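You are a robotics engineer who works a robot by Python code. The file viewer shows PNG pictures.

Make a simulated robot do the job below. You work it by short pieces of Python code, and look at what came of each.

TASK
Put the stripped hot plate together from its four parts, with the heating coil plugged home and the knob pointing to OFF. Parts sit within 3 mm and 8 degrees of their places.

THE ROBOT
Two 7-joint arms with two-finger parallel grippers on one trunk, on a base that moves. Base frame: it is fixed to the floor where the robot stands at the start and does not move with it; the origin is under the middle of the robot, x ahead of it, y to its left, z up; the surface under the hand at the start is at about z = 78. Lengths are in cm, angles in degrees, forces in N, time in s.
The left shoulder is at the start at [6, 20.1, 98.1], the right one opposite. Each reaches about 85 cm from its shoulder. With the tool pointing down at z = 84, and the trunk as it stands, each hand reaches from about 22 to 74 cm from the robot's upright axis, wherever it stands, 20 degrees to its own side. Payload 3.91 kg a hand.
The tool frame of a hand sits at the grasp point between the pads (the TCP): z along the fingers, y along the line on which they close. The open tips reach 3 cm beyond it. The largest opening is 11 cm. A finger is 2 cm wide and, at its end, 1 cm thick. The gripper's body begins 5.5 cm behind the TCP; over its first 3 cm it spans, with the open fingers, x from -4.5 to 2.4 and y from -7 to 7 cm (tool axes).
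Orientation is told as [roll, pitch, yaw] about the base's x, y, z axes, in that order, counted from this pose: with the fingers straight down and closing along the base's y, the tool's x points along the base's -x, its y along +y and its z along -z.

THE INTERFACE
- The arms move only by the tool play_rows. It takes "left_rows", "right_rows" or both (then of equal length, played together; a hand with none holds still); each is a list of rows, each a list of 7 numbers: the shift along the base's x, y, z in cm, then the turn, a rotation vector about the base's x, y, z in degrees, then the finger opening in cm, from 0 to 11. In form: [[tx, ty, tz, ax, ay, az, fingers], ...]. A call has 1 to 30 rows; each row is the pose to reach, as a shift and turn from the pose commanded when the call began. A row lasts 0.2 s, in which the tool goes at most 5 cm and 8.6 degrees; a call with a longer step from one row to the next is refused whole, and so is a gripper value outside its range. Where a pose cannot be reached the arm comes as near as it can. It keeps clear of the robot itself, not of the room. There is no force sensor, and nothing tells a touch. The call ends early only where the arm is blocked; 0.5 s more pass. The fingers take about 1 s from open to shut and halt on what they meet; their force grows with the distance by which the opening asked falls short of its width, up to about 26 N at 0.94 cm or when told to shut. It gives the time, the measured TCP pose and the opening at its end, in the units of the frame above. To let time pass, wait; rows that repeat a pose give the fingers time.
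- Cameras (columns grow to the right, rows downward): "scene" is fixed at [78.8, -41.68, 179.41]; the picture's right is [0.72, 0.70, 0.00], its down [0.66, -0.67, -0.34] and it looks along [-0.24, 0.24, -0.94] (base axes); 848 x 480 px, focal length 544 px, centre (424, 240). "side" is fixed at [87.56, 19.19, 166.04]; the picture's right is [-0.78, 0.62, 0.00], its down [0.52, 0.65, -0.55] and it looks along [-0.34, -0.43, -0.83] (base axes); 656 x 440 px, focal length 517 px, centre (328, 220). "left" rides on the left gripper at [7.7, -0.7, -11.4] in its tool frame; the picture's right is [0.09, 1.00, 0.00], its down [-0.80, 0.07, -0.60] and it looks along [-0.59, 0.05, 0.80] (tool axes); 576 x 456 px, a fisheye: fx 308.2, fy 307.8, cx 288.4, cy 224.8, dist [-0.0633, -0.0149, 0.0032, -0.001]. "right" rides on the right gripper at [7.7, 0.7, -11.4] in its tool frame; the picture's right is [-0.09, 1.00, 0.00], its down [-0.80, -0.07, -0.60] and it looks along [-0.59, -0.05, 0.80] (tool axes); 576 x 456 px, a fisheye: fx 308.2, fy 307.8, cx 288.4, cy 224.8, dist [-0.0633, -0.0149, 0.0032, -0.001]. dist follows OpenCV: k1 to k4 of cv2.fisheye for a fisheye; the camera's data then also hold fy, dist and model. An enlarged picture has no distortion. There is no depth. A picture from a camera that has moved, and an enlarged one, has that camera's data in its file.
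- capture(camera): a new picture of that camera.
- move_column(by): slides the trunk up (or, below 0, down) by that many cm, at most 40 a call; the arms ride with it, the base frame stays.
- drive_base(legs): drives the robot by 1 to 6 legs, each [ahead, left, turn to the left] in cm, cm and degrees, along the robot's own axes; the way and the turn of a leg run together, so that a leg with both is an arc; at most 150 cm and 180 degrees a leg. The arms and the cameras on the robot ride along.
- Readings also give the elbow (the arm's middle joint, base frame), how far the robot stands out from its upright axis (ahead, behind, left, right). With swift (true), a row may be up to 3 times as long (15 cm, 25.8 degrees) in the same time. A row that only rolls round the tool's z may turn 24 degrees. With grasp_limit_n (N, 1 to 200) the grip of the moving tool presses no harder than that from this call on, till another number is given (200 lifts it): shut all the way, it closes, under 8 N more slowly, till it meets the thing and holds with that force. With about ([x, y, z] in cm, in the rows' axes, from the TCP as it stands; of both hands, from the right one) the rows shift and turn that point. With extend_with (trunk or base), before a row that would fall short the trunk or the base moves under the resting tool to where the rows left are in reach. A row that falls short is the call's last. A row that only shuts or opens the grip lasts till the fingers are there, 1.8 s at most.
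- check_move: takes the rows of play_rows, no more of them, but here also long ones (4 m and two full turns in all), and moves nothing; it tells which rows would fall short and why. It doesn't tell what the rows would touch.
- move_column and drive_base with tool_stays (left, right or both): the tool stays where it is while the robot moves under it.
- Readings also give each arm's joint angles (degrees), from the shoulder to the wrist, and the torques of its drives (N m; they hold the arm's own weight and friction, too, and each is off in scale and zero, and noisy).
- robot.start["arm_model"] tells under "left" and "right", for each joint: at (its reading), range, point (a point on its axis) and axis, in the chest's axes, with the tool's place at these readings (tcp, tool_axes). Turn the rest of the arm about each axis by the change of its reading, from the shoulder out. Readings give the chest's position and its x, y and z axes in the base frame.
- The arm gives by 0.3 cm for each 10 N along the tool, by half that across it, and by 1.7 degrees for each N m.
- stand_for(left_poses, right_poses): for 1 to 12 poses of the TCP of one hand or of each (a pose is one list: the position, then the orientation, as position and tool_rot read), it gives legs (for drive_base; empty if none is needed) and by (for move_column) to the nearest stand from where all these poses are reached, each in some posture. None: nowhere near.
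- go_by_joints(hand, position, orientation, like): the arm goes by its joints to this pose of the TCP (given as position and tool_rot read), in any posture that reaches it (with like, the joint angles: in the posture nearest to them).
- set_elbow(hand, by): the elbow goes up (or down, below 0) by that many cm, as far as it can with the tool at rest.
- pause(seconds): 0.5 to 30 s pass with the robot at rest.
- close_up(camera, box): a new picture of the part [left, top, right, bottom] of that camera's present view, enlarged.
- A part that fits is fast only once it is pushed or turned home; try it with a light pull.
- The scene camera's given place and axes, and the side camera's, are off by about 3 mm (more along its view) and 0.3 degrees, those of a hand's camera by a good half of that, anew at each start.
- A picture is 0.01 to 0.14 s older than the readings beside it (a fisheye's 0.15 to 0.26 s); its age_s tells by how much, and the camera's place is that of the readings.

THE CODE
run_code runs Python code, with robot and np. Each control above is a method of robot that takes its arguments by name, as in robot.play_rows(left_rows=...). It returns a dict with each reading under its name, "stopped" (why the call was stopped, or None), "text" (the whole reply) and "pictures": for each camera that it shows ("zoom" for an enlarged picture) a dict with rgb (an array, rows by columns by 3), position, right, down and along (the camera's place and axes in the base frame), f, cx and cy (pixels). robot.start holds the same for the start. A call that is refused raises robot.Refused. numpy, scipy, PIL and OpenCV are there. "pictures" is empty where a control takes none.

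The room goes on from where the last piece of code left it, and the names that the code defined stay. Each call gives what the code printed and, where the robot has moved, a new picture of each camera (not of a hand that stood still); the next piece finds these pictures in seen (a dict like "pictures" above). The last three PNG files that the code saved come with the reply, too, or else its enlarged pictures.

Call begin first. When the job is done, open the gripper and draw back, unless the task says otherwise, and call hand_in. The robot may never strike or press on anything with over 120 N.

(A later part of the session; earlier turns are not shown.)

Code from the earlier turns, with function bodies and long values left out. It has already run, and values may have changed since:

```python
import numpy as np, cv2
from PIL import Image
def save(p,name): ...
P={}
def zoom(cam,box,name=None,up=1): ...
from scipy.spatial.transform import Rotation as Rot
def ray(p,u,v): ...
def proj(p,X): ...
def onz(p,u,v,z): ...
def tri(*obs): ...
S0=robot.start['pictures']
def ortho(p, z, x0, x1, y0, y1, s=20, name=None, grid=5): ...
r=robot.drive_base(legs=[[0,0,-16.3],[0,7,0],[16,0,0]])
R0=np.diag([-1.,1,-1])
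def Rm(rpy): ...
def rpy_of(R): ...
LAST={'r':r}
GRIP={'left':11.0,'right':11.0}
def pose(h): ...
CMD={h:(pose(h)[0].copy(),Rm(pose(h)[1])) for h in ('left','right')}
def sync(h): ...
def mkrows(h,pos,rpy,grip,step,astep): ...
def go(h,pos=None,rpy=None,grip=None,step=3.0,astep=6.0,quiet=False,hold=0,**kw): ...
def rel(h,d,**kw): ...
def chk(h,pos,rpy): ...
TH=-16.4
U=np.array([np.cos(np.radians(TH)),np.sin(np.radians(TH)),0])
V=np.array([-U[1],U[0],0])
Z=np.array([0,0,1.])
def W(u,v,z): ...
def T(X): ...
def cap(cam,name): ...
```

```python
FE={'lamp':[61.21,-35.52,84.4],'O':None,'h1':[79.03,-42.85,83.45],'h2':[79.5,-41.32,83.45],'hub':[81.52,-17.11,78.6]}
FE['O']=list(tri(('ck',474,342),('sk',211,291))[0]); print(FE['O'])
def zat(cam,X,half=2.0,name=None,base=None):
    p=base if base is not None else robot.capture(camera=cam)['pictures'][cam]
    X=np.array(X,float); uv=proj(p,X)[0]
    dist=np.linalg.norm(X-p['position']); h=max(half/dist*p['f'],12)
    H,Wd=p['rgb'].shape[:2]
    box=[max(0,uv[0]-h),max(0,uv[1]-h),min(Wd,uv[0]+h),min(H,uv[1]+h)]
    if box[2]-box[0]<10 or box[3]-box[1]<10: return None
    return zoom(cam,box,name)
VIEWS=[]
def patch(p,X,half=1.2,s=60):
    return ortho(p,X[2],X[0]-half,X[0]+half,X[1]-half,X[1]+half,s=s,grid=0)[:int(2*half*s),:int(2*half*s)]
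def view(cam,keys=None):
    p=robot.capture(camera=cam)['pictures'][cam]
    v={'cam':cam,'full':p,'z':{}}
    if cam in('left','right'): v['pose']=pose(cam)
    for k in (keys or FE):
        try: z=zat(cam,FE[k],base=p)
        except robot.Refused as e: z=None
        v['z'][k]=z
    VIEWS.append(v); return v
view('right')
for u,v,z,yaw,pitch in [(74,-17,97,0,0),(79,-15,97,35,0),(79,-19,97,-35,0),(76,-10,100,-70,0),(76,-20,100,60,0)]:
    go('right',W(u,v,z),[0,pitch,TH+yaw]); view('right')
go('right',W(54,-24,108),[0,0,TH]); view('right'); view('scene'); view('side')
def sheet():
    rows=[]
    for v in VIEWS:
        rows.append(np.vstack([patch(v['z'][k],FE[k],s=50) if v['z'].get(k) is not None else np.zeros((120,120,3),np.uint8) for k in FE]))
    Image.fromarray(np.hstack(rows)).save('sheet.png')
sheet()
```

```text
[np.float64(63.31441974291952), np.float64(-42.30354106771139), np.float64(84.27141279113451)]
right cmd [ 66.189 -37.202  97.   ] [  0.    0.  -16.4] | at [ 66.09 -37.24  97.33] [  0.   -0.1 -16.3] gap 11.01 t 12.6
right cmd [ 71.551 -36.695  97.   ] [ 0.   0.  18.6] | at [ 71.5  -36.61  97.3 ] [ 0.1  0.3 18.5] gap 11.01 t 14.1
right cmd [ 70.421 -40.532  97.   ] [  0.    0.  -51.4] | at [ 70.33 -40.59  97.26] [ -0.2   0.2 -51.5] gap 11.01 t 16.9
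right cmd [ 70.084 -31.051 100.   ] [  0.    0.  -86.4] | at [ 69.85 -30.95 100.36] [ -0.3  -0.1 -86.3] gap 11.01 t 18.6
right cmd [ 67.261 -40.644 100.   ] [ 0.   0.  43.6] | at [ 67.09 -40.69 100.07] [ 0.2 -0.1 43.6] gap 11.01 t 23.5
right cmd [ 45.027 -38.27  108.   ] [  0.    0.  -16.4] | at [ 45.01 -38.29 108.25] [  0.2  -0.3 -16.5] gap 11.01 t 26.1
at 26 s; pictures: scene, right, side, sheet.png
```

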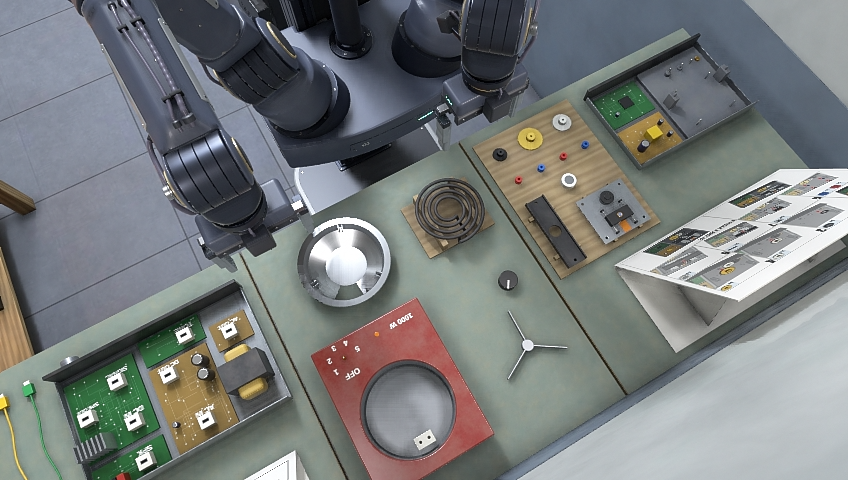

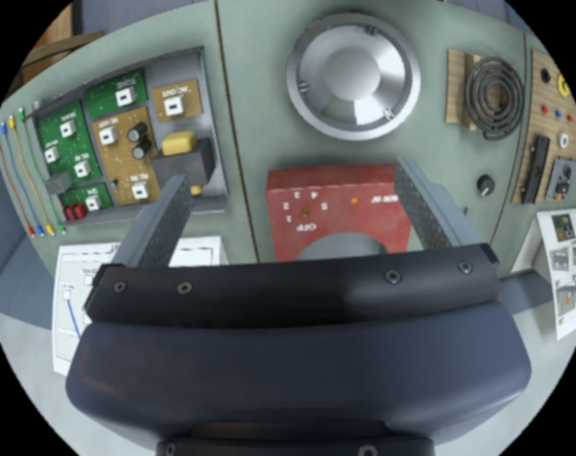

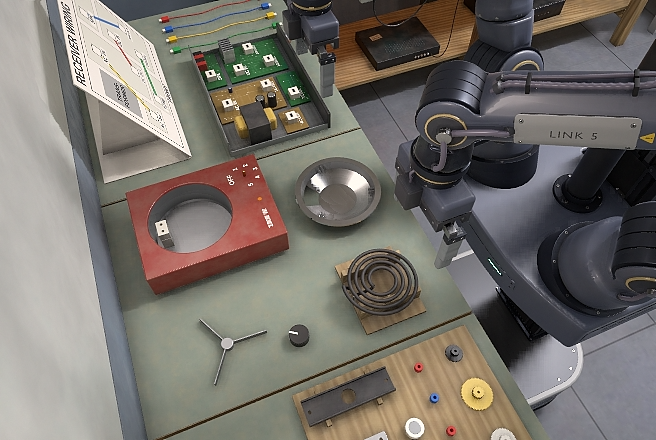

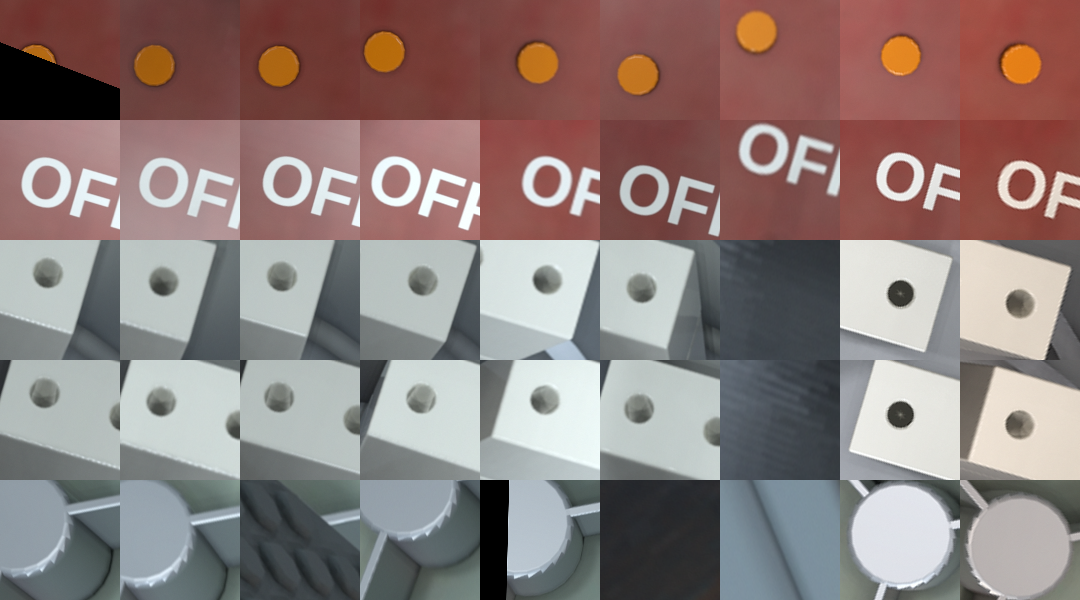

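```python
from scipy import ndimage as ndi
from scipy.optimize import least_squares
def blob(p,X,kind,s=50,half=1.2):
    im=patch(p,X,half,s).astype(float); n=im.shape[0]
    if kind=='lamp': m=(im[...,1]-im[...,2]>60); area=(0.35,0.7)
    elif kind=='O':
        g=im[...,1]; w=g>(np.percentile(g,40)+np.percentile(g,97))/2; m=ndi.binary_fill_holes(w)&~w; area=(0.2,0.6)
    elif kind in('h1','h2'):
        g=im.mean(2); w=g>np.percentile(g,75)*0.9; m=ndi.binary_fill_holes(w)&~w; area=(0.18,0.4)
    l,k=ndi.label(m); best=None
    for i in range(1,k+1):
        mm=l==i; a=mm.sum()/s/s
        if area[0]<a<area[1] and not(mm[0].any() or mm[-1].any() or mm[:,0].any() or mm[:,-1].any()):
            r_,c_=ndi.center_of_mass(mm); best=np.array([X[0]+half-r_/s,X[1]+half-c_/s,X[2]])
    return best
OBS=[]
for i,v in enumerate(VIEWS):
    for k in ['lamp','O','h1','h2']:
        if v['z'].get(k) is None or (i==0 and k=='lamp'): continue
        b_=blob(v['z'][k],FE[k],k)
        if b_ is not None: OBS.append((i,k,b_))
# hub by eye (patch px)
for i,(c_,r_) in {0:(20,47),1:(21,53),3:(43,8),4:(40,42),7:(61,55),8:(58,67)}.items():
    if i in (7,8): OBS.append((i,'hub',np.array([FE['hub'][0]+1.2-r_/50,FE['hub'][1]+1.2-c_/50,FE['hub'][2]])))
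print(len(OBS),[(i,k) for i,k,_ in OBS])
def camR(p): return np.stack([p['right'],p['down'],p['along']],1)
def ba(sp=0.08,sa=0.1):
    keys=sorted(set(k for _,k,_ in OBS)); cams=sorted(set(v['cam'] for v in VIEWS)); nv=len(VIEWS)
    def unpack(x):
        X={k:np.array(FE[k])+x[3*j:3*j+3] for j,k in enumerate(keys)}; o=3*len(keys)
        C={c:x[o+6*j:o+6*j+6] for j,c in enumerate(cams)}; o+=6*len(cams)
        return X,C,x[o:].reshape(nv,6)
    def res(x):
        X,C,N=unpack(x); out=[]
        for i,k,b_ in OBS:
            p=VIEWS[i]['full']; Rc=camR(p); c=C[VIEWS[i]['cam']]
            d=Rc.T@(b_-p['position']); d/=np.linalg.norm(d)
            R2=Rot.from_rotvec(N[i,3:],degrees=True).as_matrix()@Rc@Rot.from_rotvec(c[3:],degrees=True).as_matrix(); o=p['position']+Rc@c[:3]+N[i,:3]
            e=np.cross(R2@d,X[k]-o); out+=list(e/0.025)
        for c in cams:
            out+=list(C[c]/(np.array([.17,.17,.25,.17,.17,.17]) if c in('left','right') else np.array([.3,.3,.5,.3,.3,.3])))
        for i in range(nv):
            out+=list(N[i]/(np.array([sp]*3+[sa]*3) if VIEWS[i]['cam'] in('left','right') else 1e-4))
        return np.array(out)
    s=least_squares(res,np.zeros(3*len(keys)+6*len(cams)+6*nv))
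    X,C,N=unpack(s.x); print('cost',2*s.cost,'rms',np.sqrt(np.mean(s.fun[:3*len(OBS)]**2))*0.025)
    cov=np.linalg.inv(s.jac.T@s.jac); print('sd',np.sqrt(np.diag(cov))[:3*len(keys)])
    return X,C,N
X_,C_,N_=ba()
for k in X_: print(k,X_[k],T(X_[k]))
print(C_);print(N_)
```

```text
35 [(0, 'O'), (0, 'h1'), (0, 'h2'), (1, 'lamp'), (1, 'O'), (1, 'h1'), (1, 'h2'), (2, 'lamp'), (2, 'O'), (2, 'h1'), (2, 'h2'), (3, 'lamp'), (3, 'O'), (3, 'h1'), (3, 'h2'), (4, 'lamp'), (4, 'O'), (4, 'h1'), (4, 'h2'), (5, 'lamp'), (5, 'O'), (5, 'h1'), (5, 'h2'), (6, 'lamp'), (6, 'O'), (7, 'lamp'), (7, 'O'), (7, 'h1'), (7, 'h2'), (8, 'lamp'), (8, 'O'), (8, 'h1'), (8, 'h2'), (7, 'hub'), (8, 'hub')]
cost 214.41862342867682 rms 0.02206465468856063
sd [0.063 0.061 0.244 0.068 0.064 0.249 0.069 0.063 0.248 0.087 0.101 0.271 0.065 0.059 0.239]
O [ 63.386 -42.014  84.86 ] [ 72.669 -22.408  84.86 ]
h1 [ 79.029 -42.575  84.143] [ 87.834 -18.53   84.143]
h2 [ 79.484 -41.047  84.145] [ 87.839 -16.935  84.145]
hub [ 81.546 -17.004  79.187] [83.029  6.712 79.187]
lamp [ 61.312 -35.251  84.934] [ 68.77  -16.506  84.934]
{'right': array([-0.166,  0.126,  0.248,  0.152,  0.043, -0.023]), 'scene': array([ 0.006, -0.075,  0.092,  0.1  ,  0.1  ,  0.088]), 'side': array([ 0.094, -0.04 , -0.082, -0.038, -0.095,  0.343])}
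[[-0.043  0.028 -0.058  0.021  0.032 -0.076]
 [ 0.086 -0.037  0.062 -0.04  -0.122 -0.127]
 [-0.091 -0.007 -0.013 -0.013  0.056 -0.366]
 [-0.035 -0.044  0.078  0.02   0.158  0.953]
 [ 0.03   0.012 -0.035 -0.011 -0.109 -0.162]
 [ 0.088  0.05  -0.017  0.045 -0.008 -0.206]
 [-0.026 -0.009 -0.02  -0.011  0.036  0.   ]
 [-0.     0.    -0.     0.     0.    -0.   ]
 [-0.     0.     0.    -0.    -0.    -0.   ]]
at 26 s; pictures: none, as the robot has not moved
```

```python
def wait(s=0.5):
    LAST['r']=robot.pause(seconds=s)
for k in X_: FE[k]=list(X_[k])
VIEWS=[]
wait(); view('scene'); view('side')
for u,v,z,yaw,pitch in [(66,-18,99,0,0),(78,-17,92,0,0),(78,-15,95,40,0),(78,-19,95,-40,0),(77,-14,97,-80,0),(77,-20,97,70,0),(76,-18,98,0,-20),(72,-18,96,0,15)]:
    go('right',W(u,v,z),rpy_of(Rot.from_euler('z',TH+yaw,degrees=True).as_matrix()@Rm([0,pitch,0])),quiet=True); wait(1.0); print(pose('right')); view('right')
sheet()
OBS=[]
for i,v in enumerate(VIEWS):
    for k in ['lamp','O','h1','h2']:
        if v['z'].get(k) is None: continue
        b_=blob(v['z'][k],FE[k],k)
        if b_ is not None: OBS.append((i,k,b_))
print(len(OBS))
X_,C_,N_=ba()
for k in X_: print(k,X_[k],T(X_[k]))
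print(C_);print(N_)
```

```text
(array([ 58.29, -35.79,  99.37]), array([  0.2,  -0.1, -16.3]))
(array([ 70.  , -38.18,  92.23]), array([  0.2,  -0.1, -16.3]))
(array([ 70.63, -36.6 ,  95.13]), array([ 0. , -0.1, 23.6]))
(array([ 69.4 , -40.28,  95.22]), array([  0.1,   0.2, -56.4]))
(array([ 69.86, -35.11,  97.37]), array([  0. ,   0. , -96.4]))
(array([ 68.14, -40.9 ,  97.26]), array([ 0.2,  0.1, 53.3]))
(array([ 67.75, -38.77,  98.38]), array([  0.2, -20.1, -16.3]))
(array([ 63.86, -37.51,  96.24]), array([  0.2,  15. , -16.2]))
10
cost 1.5988117514176805 rms 0.0018078572082189878
sd [0.215 0.212 0.349 0.25  0.223 0.372 0.25  0.22  0.37  0.21  0.196 0.348]
O [ 63.24  -41.884  85.336] [ 72.493 -22.325  85.336]
h1 [ 78.827 -42.442  84.458] [ 87.603 -18.459  84.458]
h2 [ 79.275 -40.913  84.464] [ 87.601 -16.866  84.464]
lamp [ 61.166 -35.176  85.412] [ 68.609 -16.475  85.412]
{'right': array([-0.011,  0.018,  0.112, -0.011,  0.004, -0.009]), 'scene': array([ 0.017, -0.127,  0.075,  0.223,  0.032,  0.017]), 'side': array([ 0.021, -0.077, -0.118,  0.148,  0.029,  0.062])}
[[-0.     0.     0.     0.     0.    -0.   ]
 [-0.    -0.     0.    -0.     0.    -0.   ]
 [ 0.008 -0.006 -0.007 -0.002 -0.003  0.003]
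 [ 0.     0.     0.     0.     0.     0.   ]
 [ 0.     0.     0.     0.     0.     0.   ]
 [ 0.     0.     0.     0.     0.     0.   ]
 [ 0.     0.     0.     0.     0.     0.   ]
 [ 0.     0.     0.     0.     0.     0.   ]
 [ 0.     0.     0.     0.     0.     0.   ]
 [ 0.     0.     0.     0.     0.     0.   ]]
at 55 s; pictures: scene, right, side, sheet.png
```

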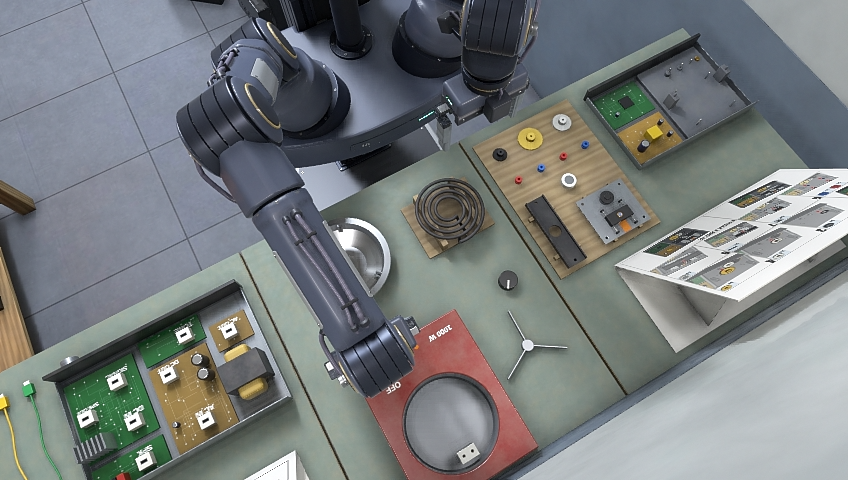

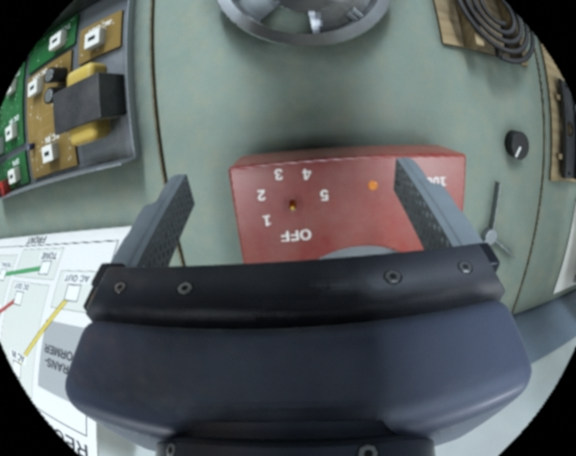

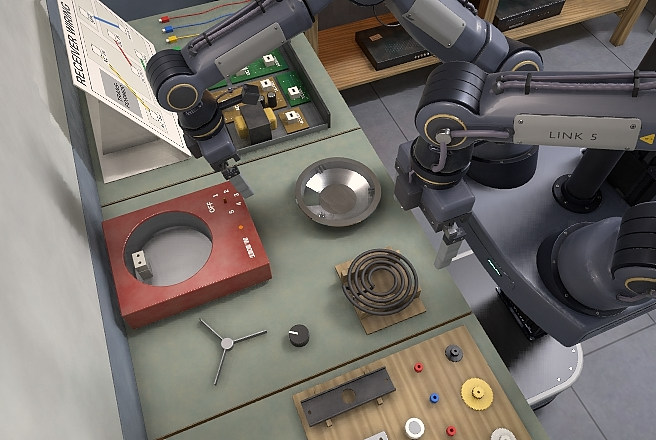

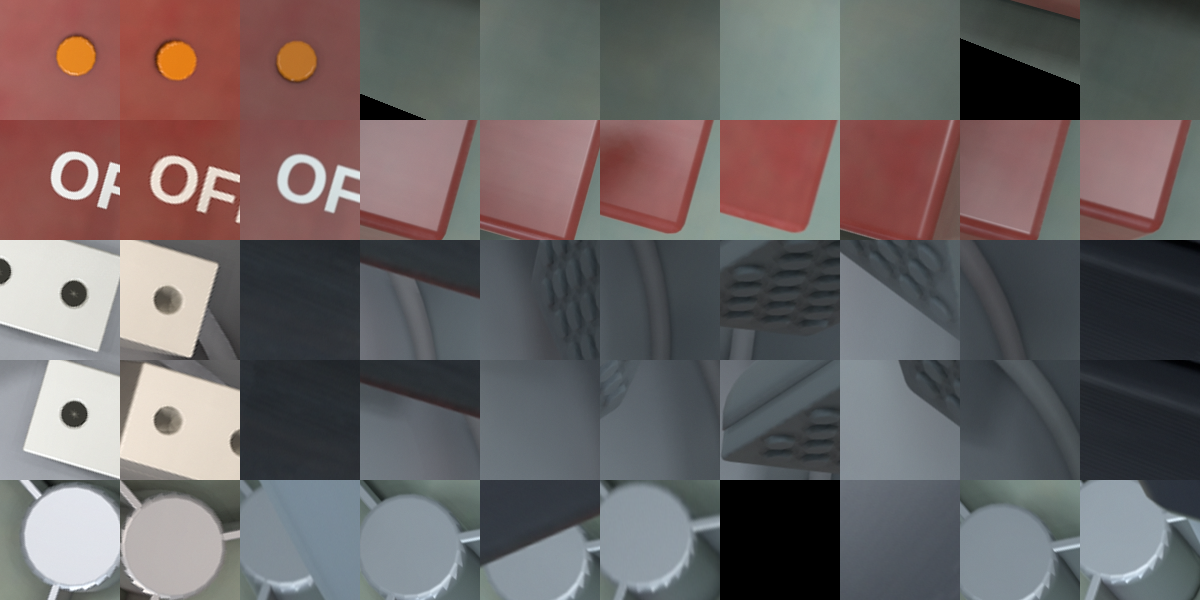

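```python
go('right',W(56,-26,108),[0,0,TH]); wait(1)
ims=[cv2.resize(v['full']['rgb'],(432,342)) for v in VIEWS[2:10]]
Image.fromarray(np.vstack([np.hstack(ims[:4]),np.hstack(ims[4:])])).save('hist.png')
for v in VIEWS[2:]: print(T(v['pose'][0]),v['pose'][1],v['full']['age_s'])
cap('scene','s2');cap('side','d2')
o1=ortho(P['s2'],84.4,45,105,-60,0,s=12); o0=ortho(S0['scene'],84.4,45,105,-60,0,s=12)
Image.fromarray(np.hstack([o0,o1])).save('cmp.png')
```

```text
right cmd [ 46.381 -40.753 108.   ] [  0.    0.  -16.4] | at [ 46.15 -40.95 108.22] [  0.1  -0.1 -16.1] gap 11.01 t 56.6
[ 66.023 -17.876  99.37 ] [  0.2  -0.1 -16.3] 0.176
[ 77.932 -16.863  92.23 ] [  0.2  -0.1 -16.3] 0.182
[ 78.09  -15.169  95.13 ] [ 0.  -0.1 23.6] 0.19
[ 77.949 -19.047  95.22 ] [  0.1   0.2 -56.4] 0.184
[ 76.931 -13.957  97.37 ] [  0.    0.  -96.4] 0.159
[ 76.915 -19.997  97.26 ] [ 0.2  0.1 53.3] 0.176
[ 75.94  -18.064  98.38 ] [  0.2 -20.1 -16.3] 0.187
[ 71.852 -17.954  96.24 ] [  0.2  15.  -16.2] 0.178
at 58 s; pictures: scene, right, side, s2.png, d2.png, cmp.png
```

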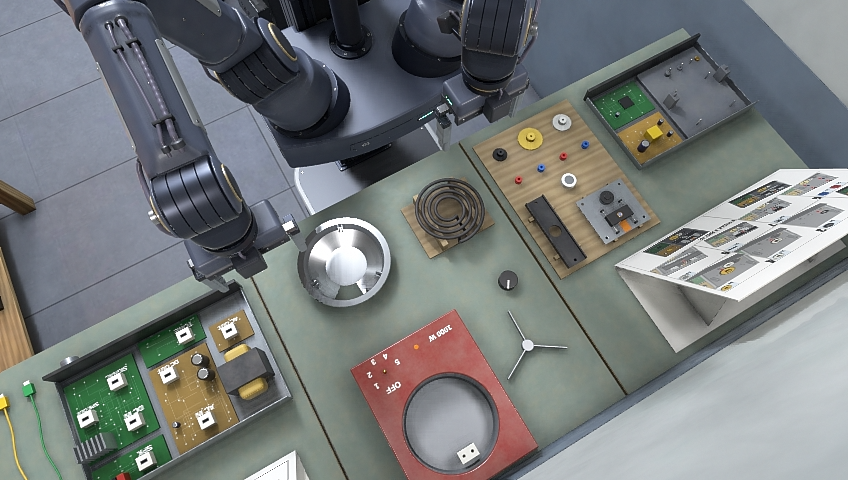

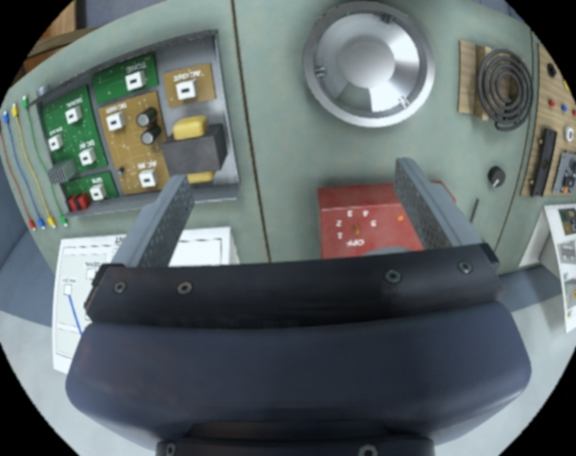

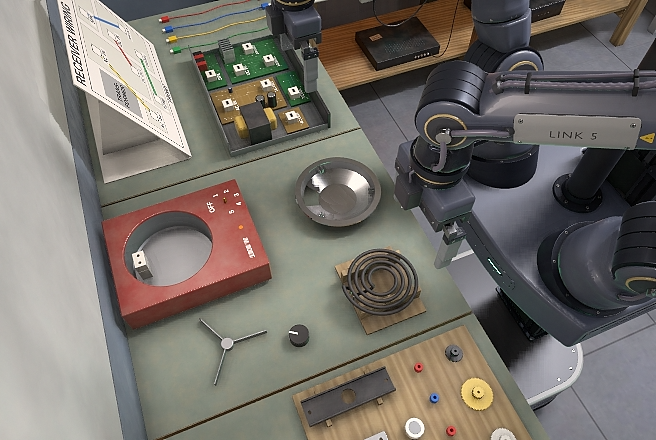

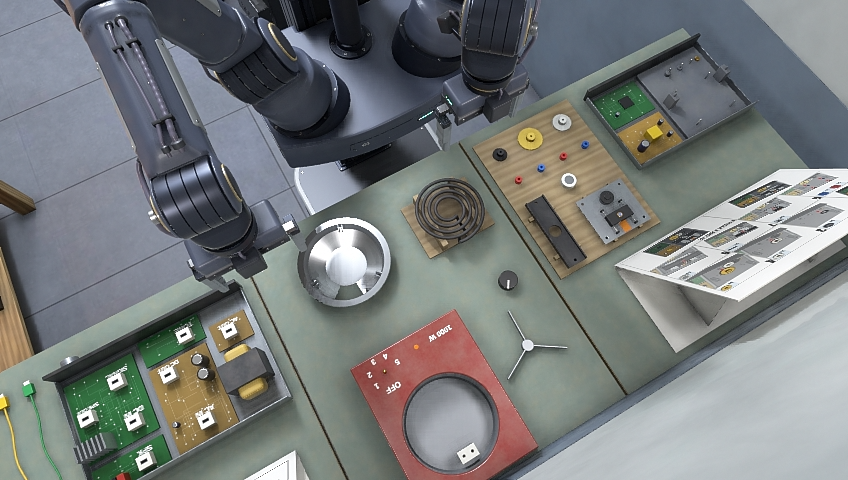

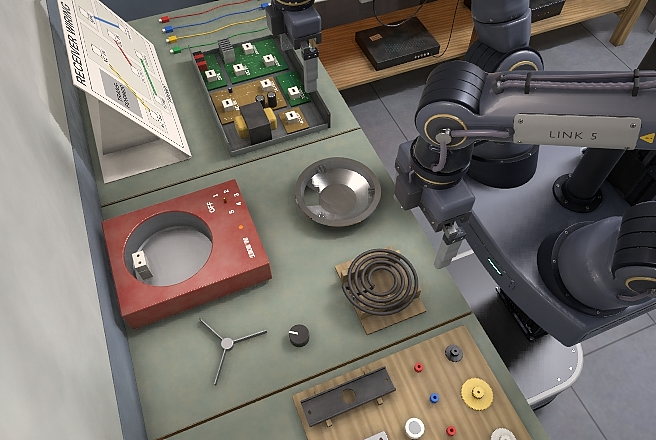

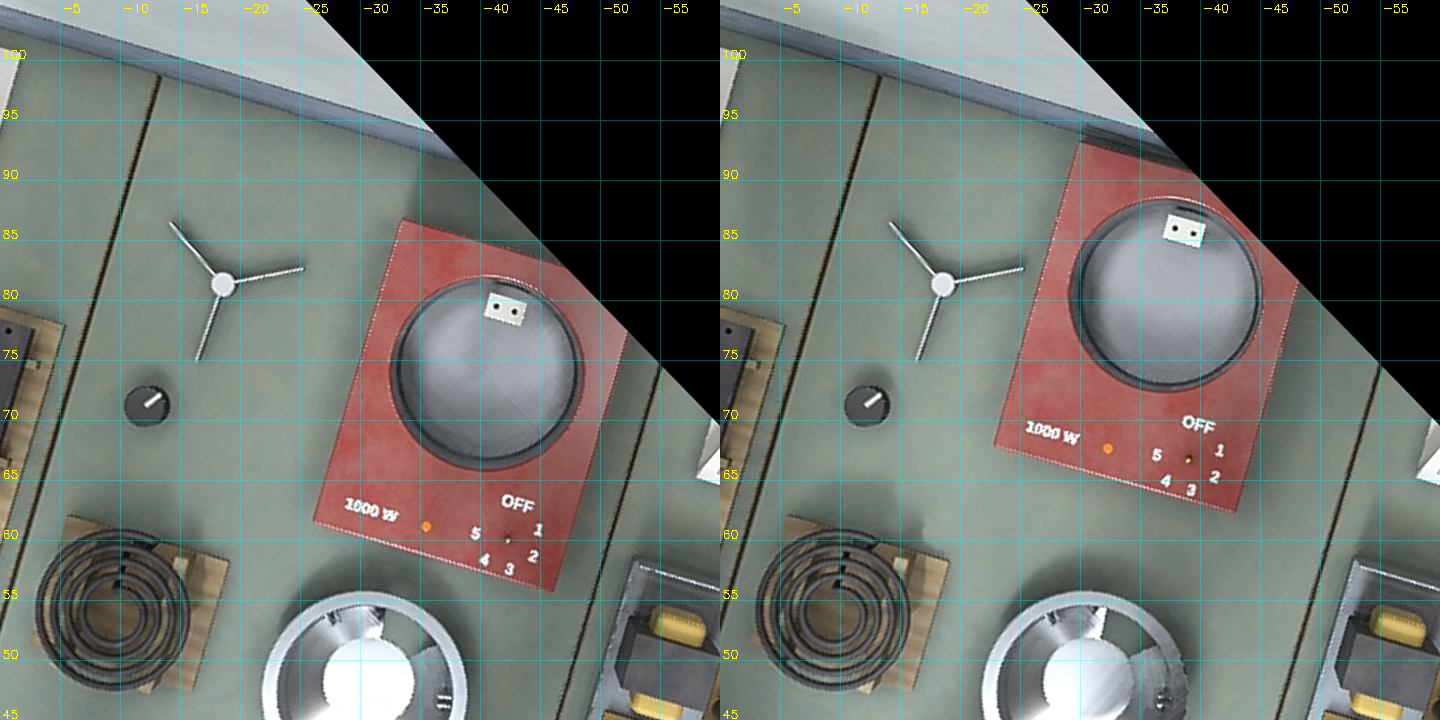

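View /workdir/runs/start0/hist.png

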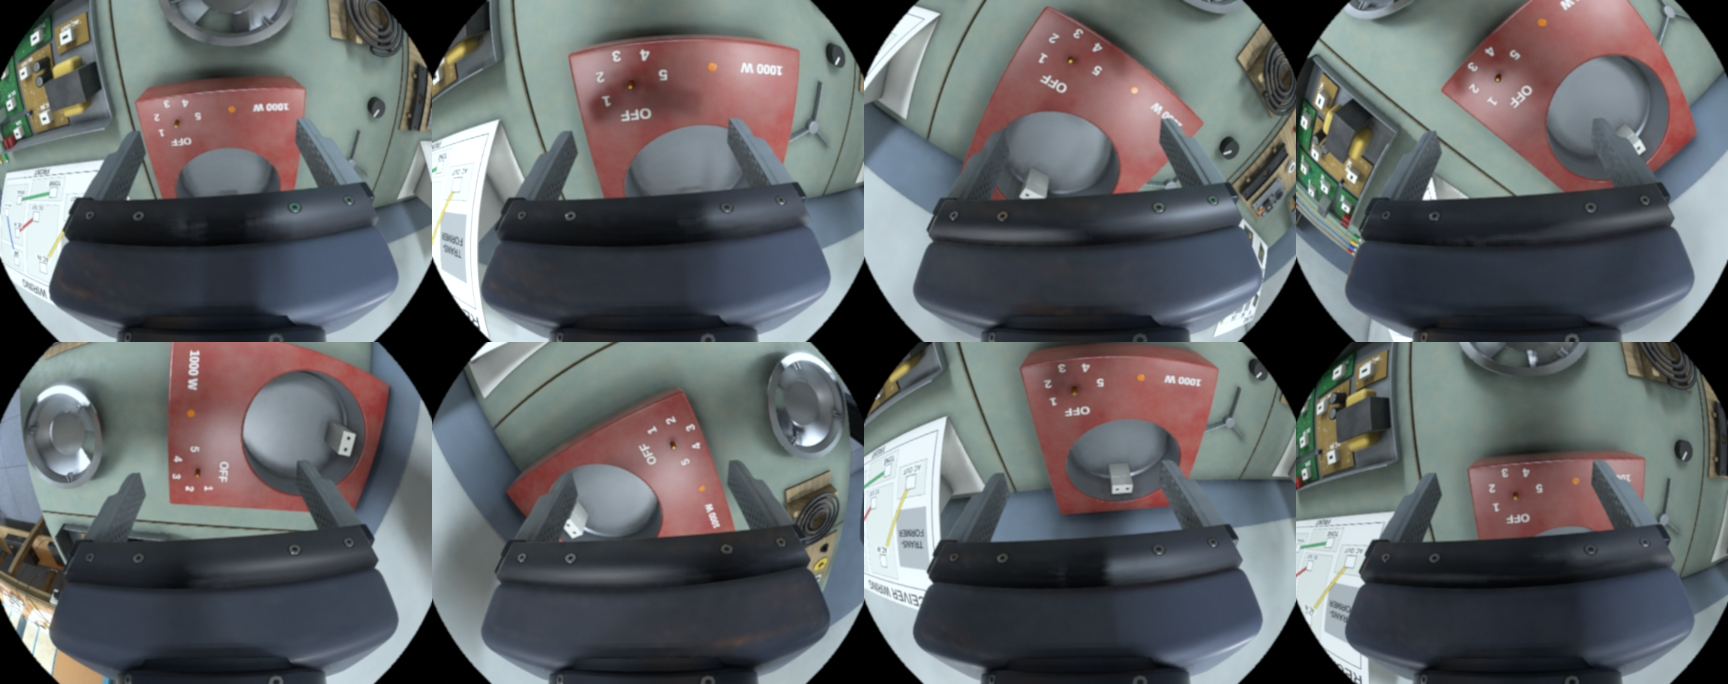

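```python
Cw=np.array([87.6,-12.7]); nrm=np.array([-0.857,-0.515])
q=Cw+nrm*5.4
go('right',W(q[0],q[1],98),[0,0,TH+31],grip=0,step=2.5); wait(0.5)
go('right',W(q[0],q[1],89.5),step=1.5); wait(0.5)
zoom('side',[110,160,280,300],'t1')
print(LAST['r']['text'])
```

```text
right cmd [ 75.225 -38.278  98.   ] [ 0.   0.  14.6] | at [ 75.13 -38.11  98.18] [ 0.1  0.1 14.7] gap 0.01 t 60.6
right cmd [ 75.225 -38.278  89.5  ] [ 0.   0.  14.6] | at [ 75.06 -38.21  89.72] [-0.2  0.1 14.5] gap 0.01 t 62.7
t: 63.2
left_position: [53.25, -3.05, 108.11]
left_tool_rot: [0.1, 0.1, -16.2]
left_finger_gap: 10.98
left_joint angles: [-42.8, 17.0, -6.6, 100.8, -14.7, 75.0, 41.7]
left_joint torques: [-1.93, -7.29, 1.7, -7.07, 0.02, 0.02, 0.04]
left_elbow: [36.77, 22.79, 136.85]
right_position: [75.08, -38.21, 89.69]
right_tool_rot: [-0.1, 0.1, 14.5]
right_finger_gap: 0.01
right_joint angles: [1.0, 64.1, 2.4, 41.0, -23.0, 76.0, -24.8]
right_joint torques: [-7.36, -18.51, 1.82, -5.51, -0.02, 0.06, 0.03]
right_elbow: [44.98, -32.65, 118.07]
trunk travel left (down, up): [-48.5, 10.5]
robot x, y, heading: [17.58, 2.29, -16.2]
stands out: [71.7, 28.7, 31.8, 32.2]
chest position: [17.38, 2.11, 104.22]
chest axes: [[0.9605, -0.2782, -0.0023], [0.2782, 0.9605, 0.0003], [0.0021, -0.0009, 1.0]]
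at 63 s; pictures: scene, right, side, t1.png
```

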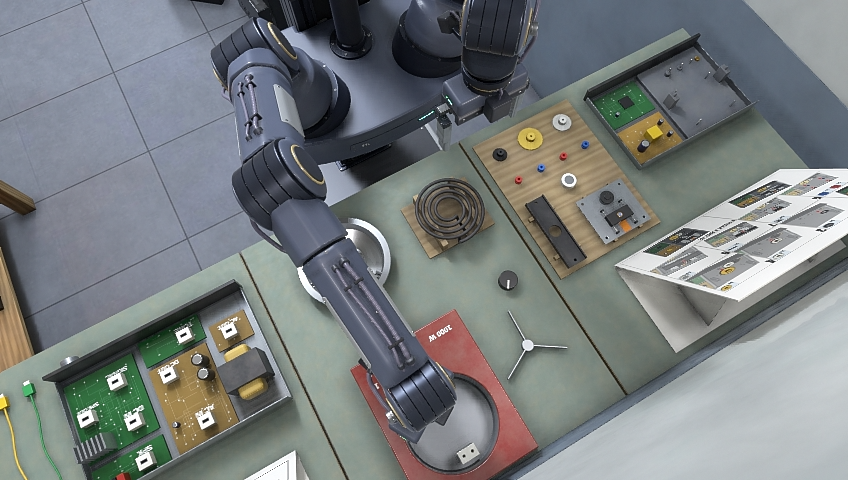

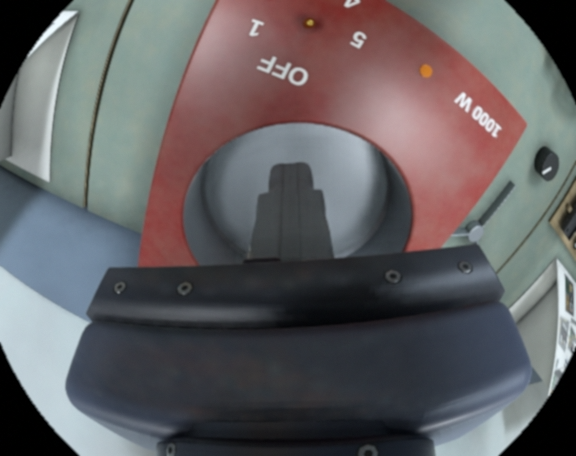

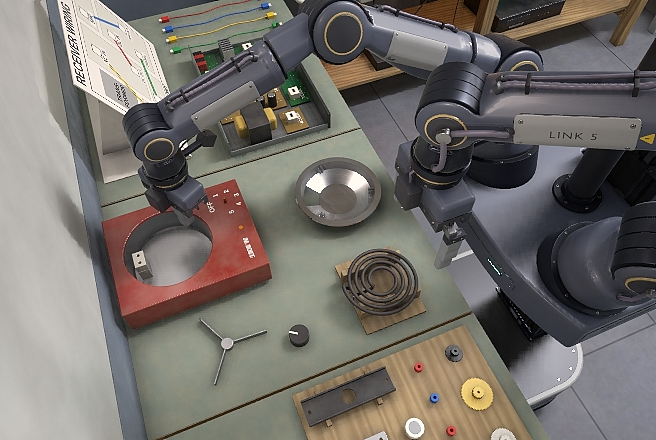

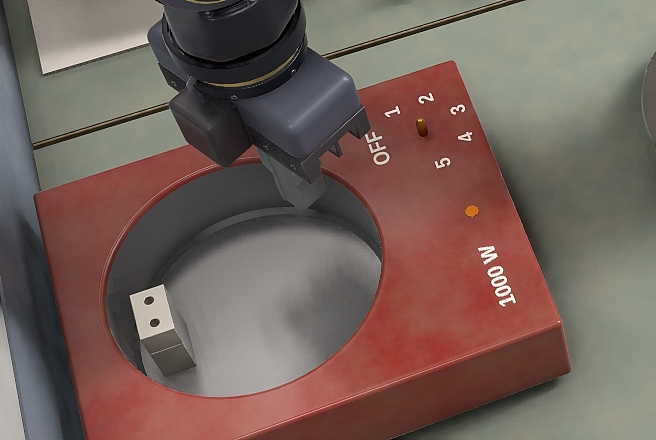

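```python
go('right',W(q[0],q[1],85.7),step=1.0); wait(0.5)
lamp1=np.array([67.7,-32.3,84.4])
def lamp_now(X):
    z=zat('side',X,half=2.5); return blob(z,X,'lamp',half=1.5)
def torq(h='right',n=4):
    out=[]
    for i in range(n): wait(0.5); out.append(LAST['r'][h+'_joint torques'])
    return np.mean(out,0)
l0=lamp_now(lamp1); print(l0,torq(n=2))
for rr in [6.2,6.6,6.8,7.0,7.2]:
    q=Cw+nrm*rr
    go('right',W(q[0],q[1],85.7),step=0.4,quiet=True); tq=torq(n=2)
    l=lamp_now(lamp1); print(rr,T(pose('right')[0]-CMD['right'][0]),T(l-l0),tq)
    if np.linalg.norm(l-l0)>0.1: break
```

```text
right cmd [ 75.225 -38.278  85.7  ] [ 0.   0.  14.6] | at [ 75.17 -38.19  85.82] [-0.1  0.1 14.5] gap 0.01 t 64.3
[ 67.613 -32.301  84.4  ] [ -7.445 -18.395   1.795  -5.435  -0.015   0.055   0.04 ]
6.2 [-0.066  0.042  0.16 ] [-0.001 -0.     0.   ] [ -7.44  -18.25    1.845  -5.315  -0.015   0.04    0.035]
6.6 [-0.089  0.109  0.12 ] [-0.001 -0.001  0.   ] [ -7.33  -18.175   2.015  -5.38   -0.03    0.06    0.015]
6.8 [-0.06  -0.048  0.07 ] [-0.001 -0.001  0.   ] [ -7.355 -17.97    1.91   -5.3    -0.01    0.045   0.02 ]
7.0 [ 0.015 -0.005  0.09 ] [-0.001 -0.001  0.   ] [ -5.895 -18.655   1.115  -5.195  -0.385   0.4     0.025]
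7.2 [0.093 0.237 0.19 ] [-0.044 -0.02   0.   ] [ -5.28  -19.015   0.73   -4.645  -0.49    1.08    0.035]
at 74 s; pictures: scene, right, side, 198_zoom.png, 203_zoom.png, 208_zoom.png
```

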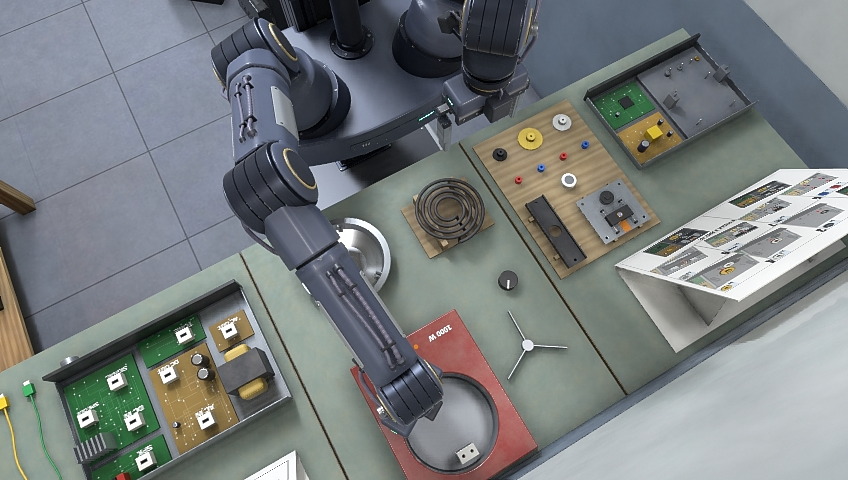

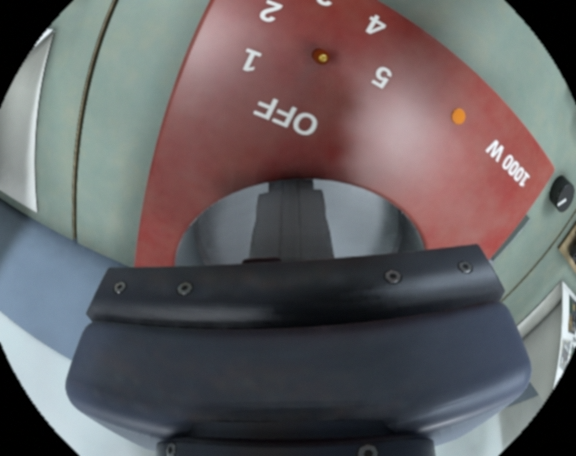

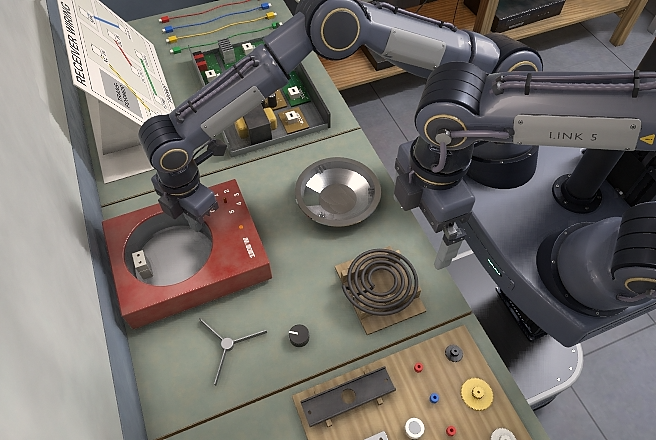

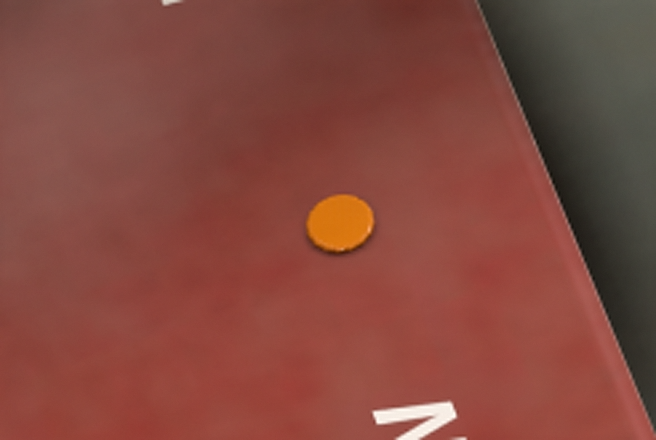

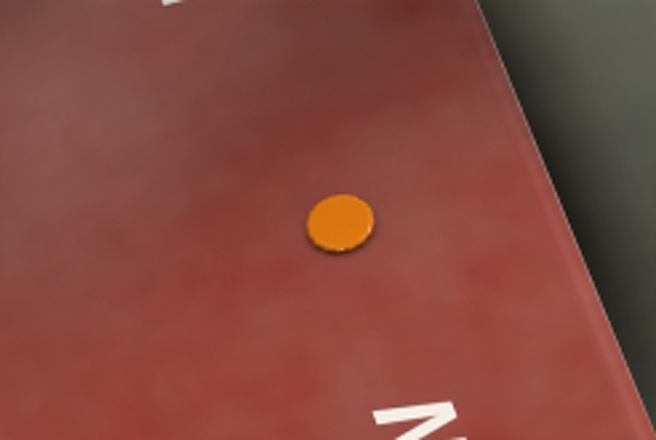

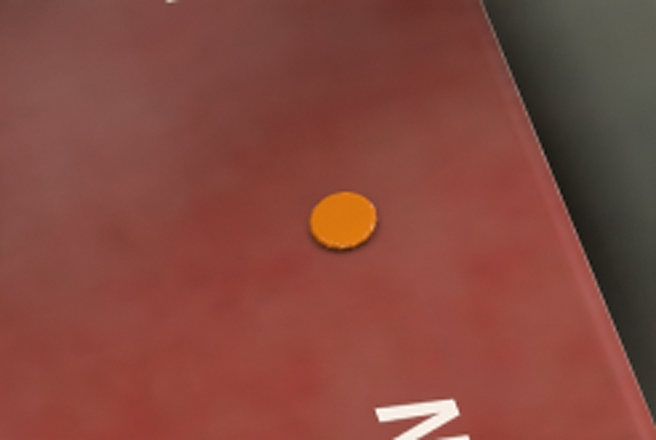

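```python
q=q+np.array([-0.727,-0.686])*3.6
go('right',W(q[0],q[1],85.7),step=0.25); wait(0.5); print(LAST['r']['right_joint torques'])
q=q-nrm*1.0
go('right',W(q[0],q[1],85.7),step=0.5)
go('right',W(q[0],q[1],97),step=2)
go('right',W(56,-26,108),[0,0,TH],grip=11); wait(1)
cap('scene','s2')
o1=ortho(P['s2'],84.4,45,105,-60,0,s=12); o0=ortho(S0['scene'],84.4,45,105,-60,0,s=12)
Image.fromarray(np.hstack([o0,o1])).save('cmp.png')
```

```text
right cmd [ 70.276 -40.362  85.7  ] [ 0.   0.  14.6] | at [ 70.48 -40.18  86.07] [ 0.  -0.5 14.6] gap 0.01 t 76.9
[-2.91, -16.31, -0.43, -3.32, -0.77, 1.42, 0.03]
right cmd [ 71.243 -40.109  85.7  ] [ 0.   0.  14.6] | at [ 71.22 -39.94  85.95] [ 0.   0.2 14.6] gap 0.01 t 78.2
right cmd [ 71.243 -40.109  97.   ] [ 0.   0.  14.6] | at [ 71.24 -40.15  97.42] [ 0.   0.1 14.6] gap 0.01 t 79.7
right cmd [ 46.381 -40.753 108.   ] [  0.    0.  -16.4] | at [ 46.22 -40.74 107.98] [  0.1  -0.3 -16.1] gap 10.97 t 82.2
at 83 s; pictures: scene, right, side, s2.png, cmp.png
```

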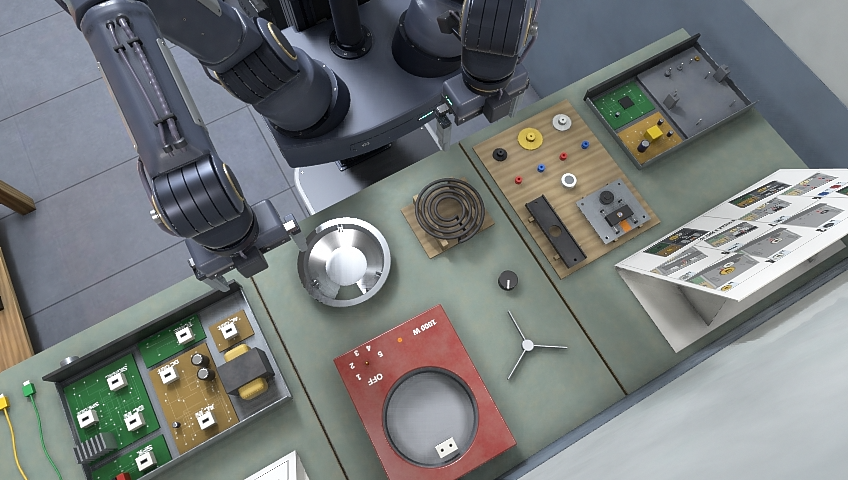

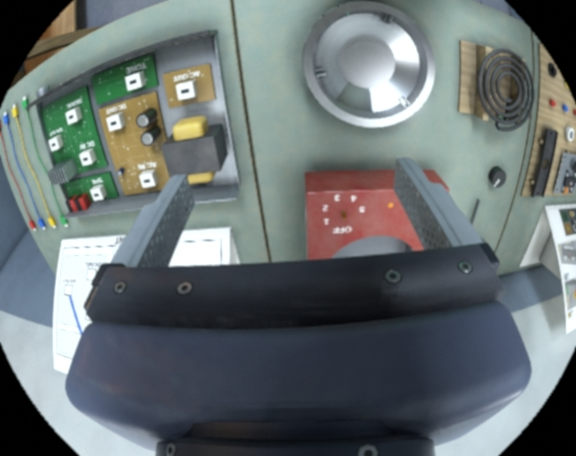

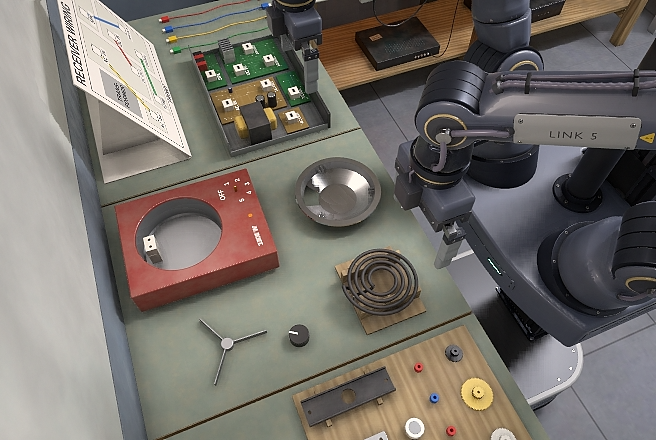

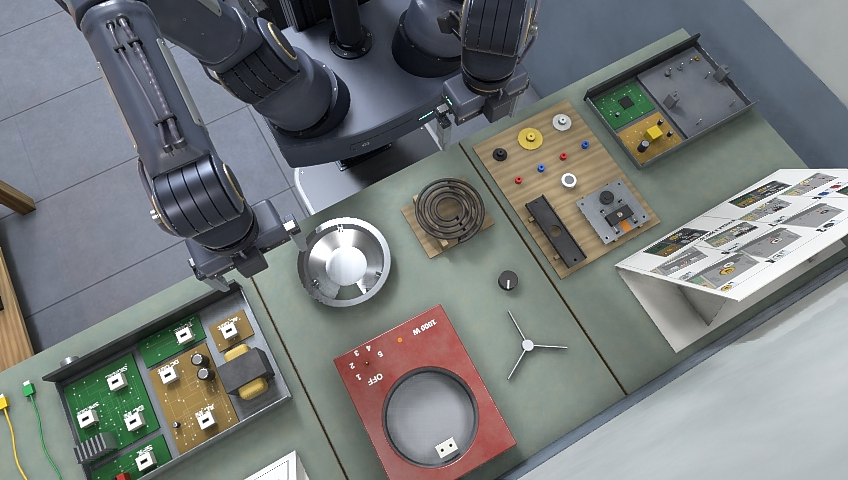

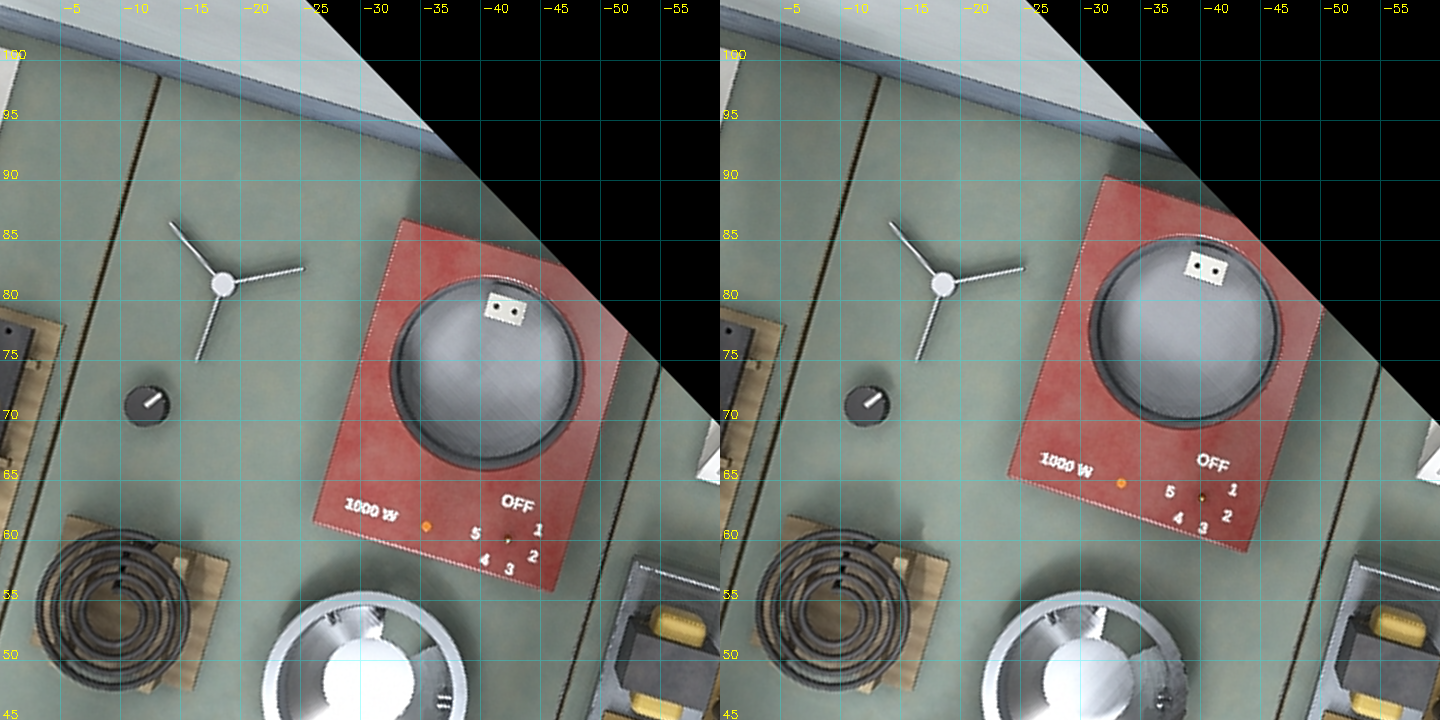

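```python
chk('left',W(48,45,110),[0,0,TH])
go('left',W(50,40,110),[0,0,TH])
chk('left',W(34,52,108),[0,0,TH-20])
go('left',W(34,52,108),[0,0,TH-20]); wait(0.5)
cap('left','L1'); Image.fromarray(cv2.resize(P['L1']['rgb'],None,fx=2,fy=2,interpolation=cv2.INTER_CUBIC)).save('L1.png')
```

```text
every row is in reach
left cmd [ 59.259  24.255 110.   ] [  0.    0.  -16.4] | at [ 59.07  24.56 110.06] [  0.    0.1 -16.2] gap 10.98 t 85.7
every row is in reach
left cmd [ 47.298  40.285 108.   ] [  0.    0.  -36.4] | at [ 46.86  40.36 107.87] [ -0.3   0.1 -36.4] gap 10.98 t 87.7
at 88 s; pictures: scene, left, side, L1.png
```

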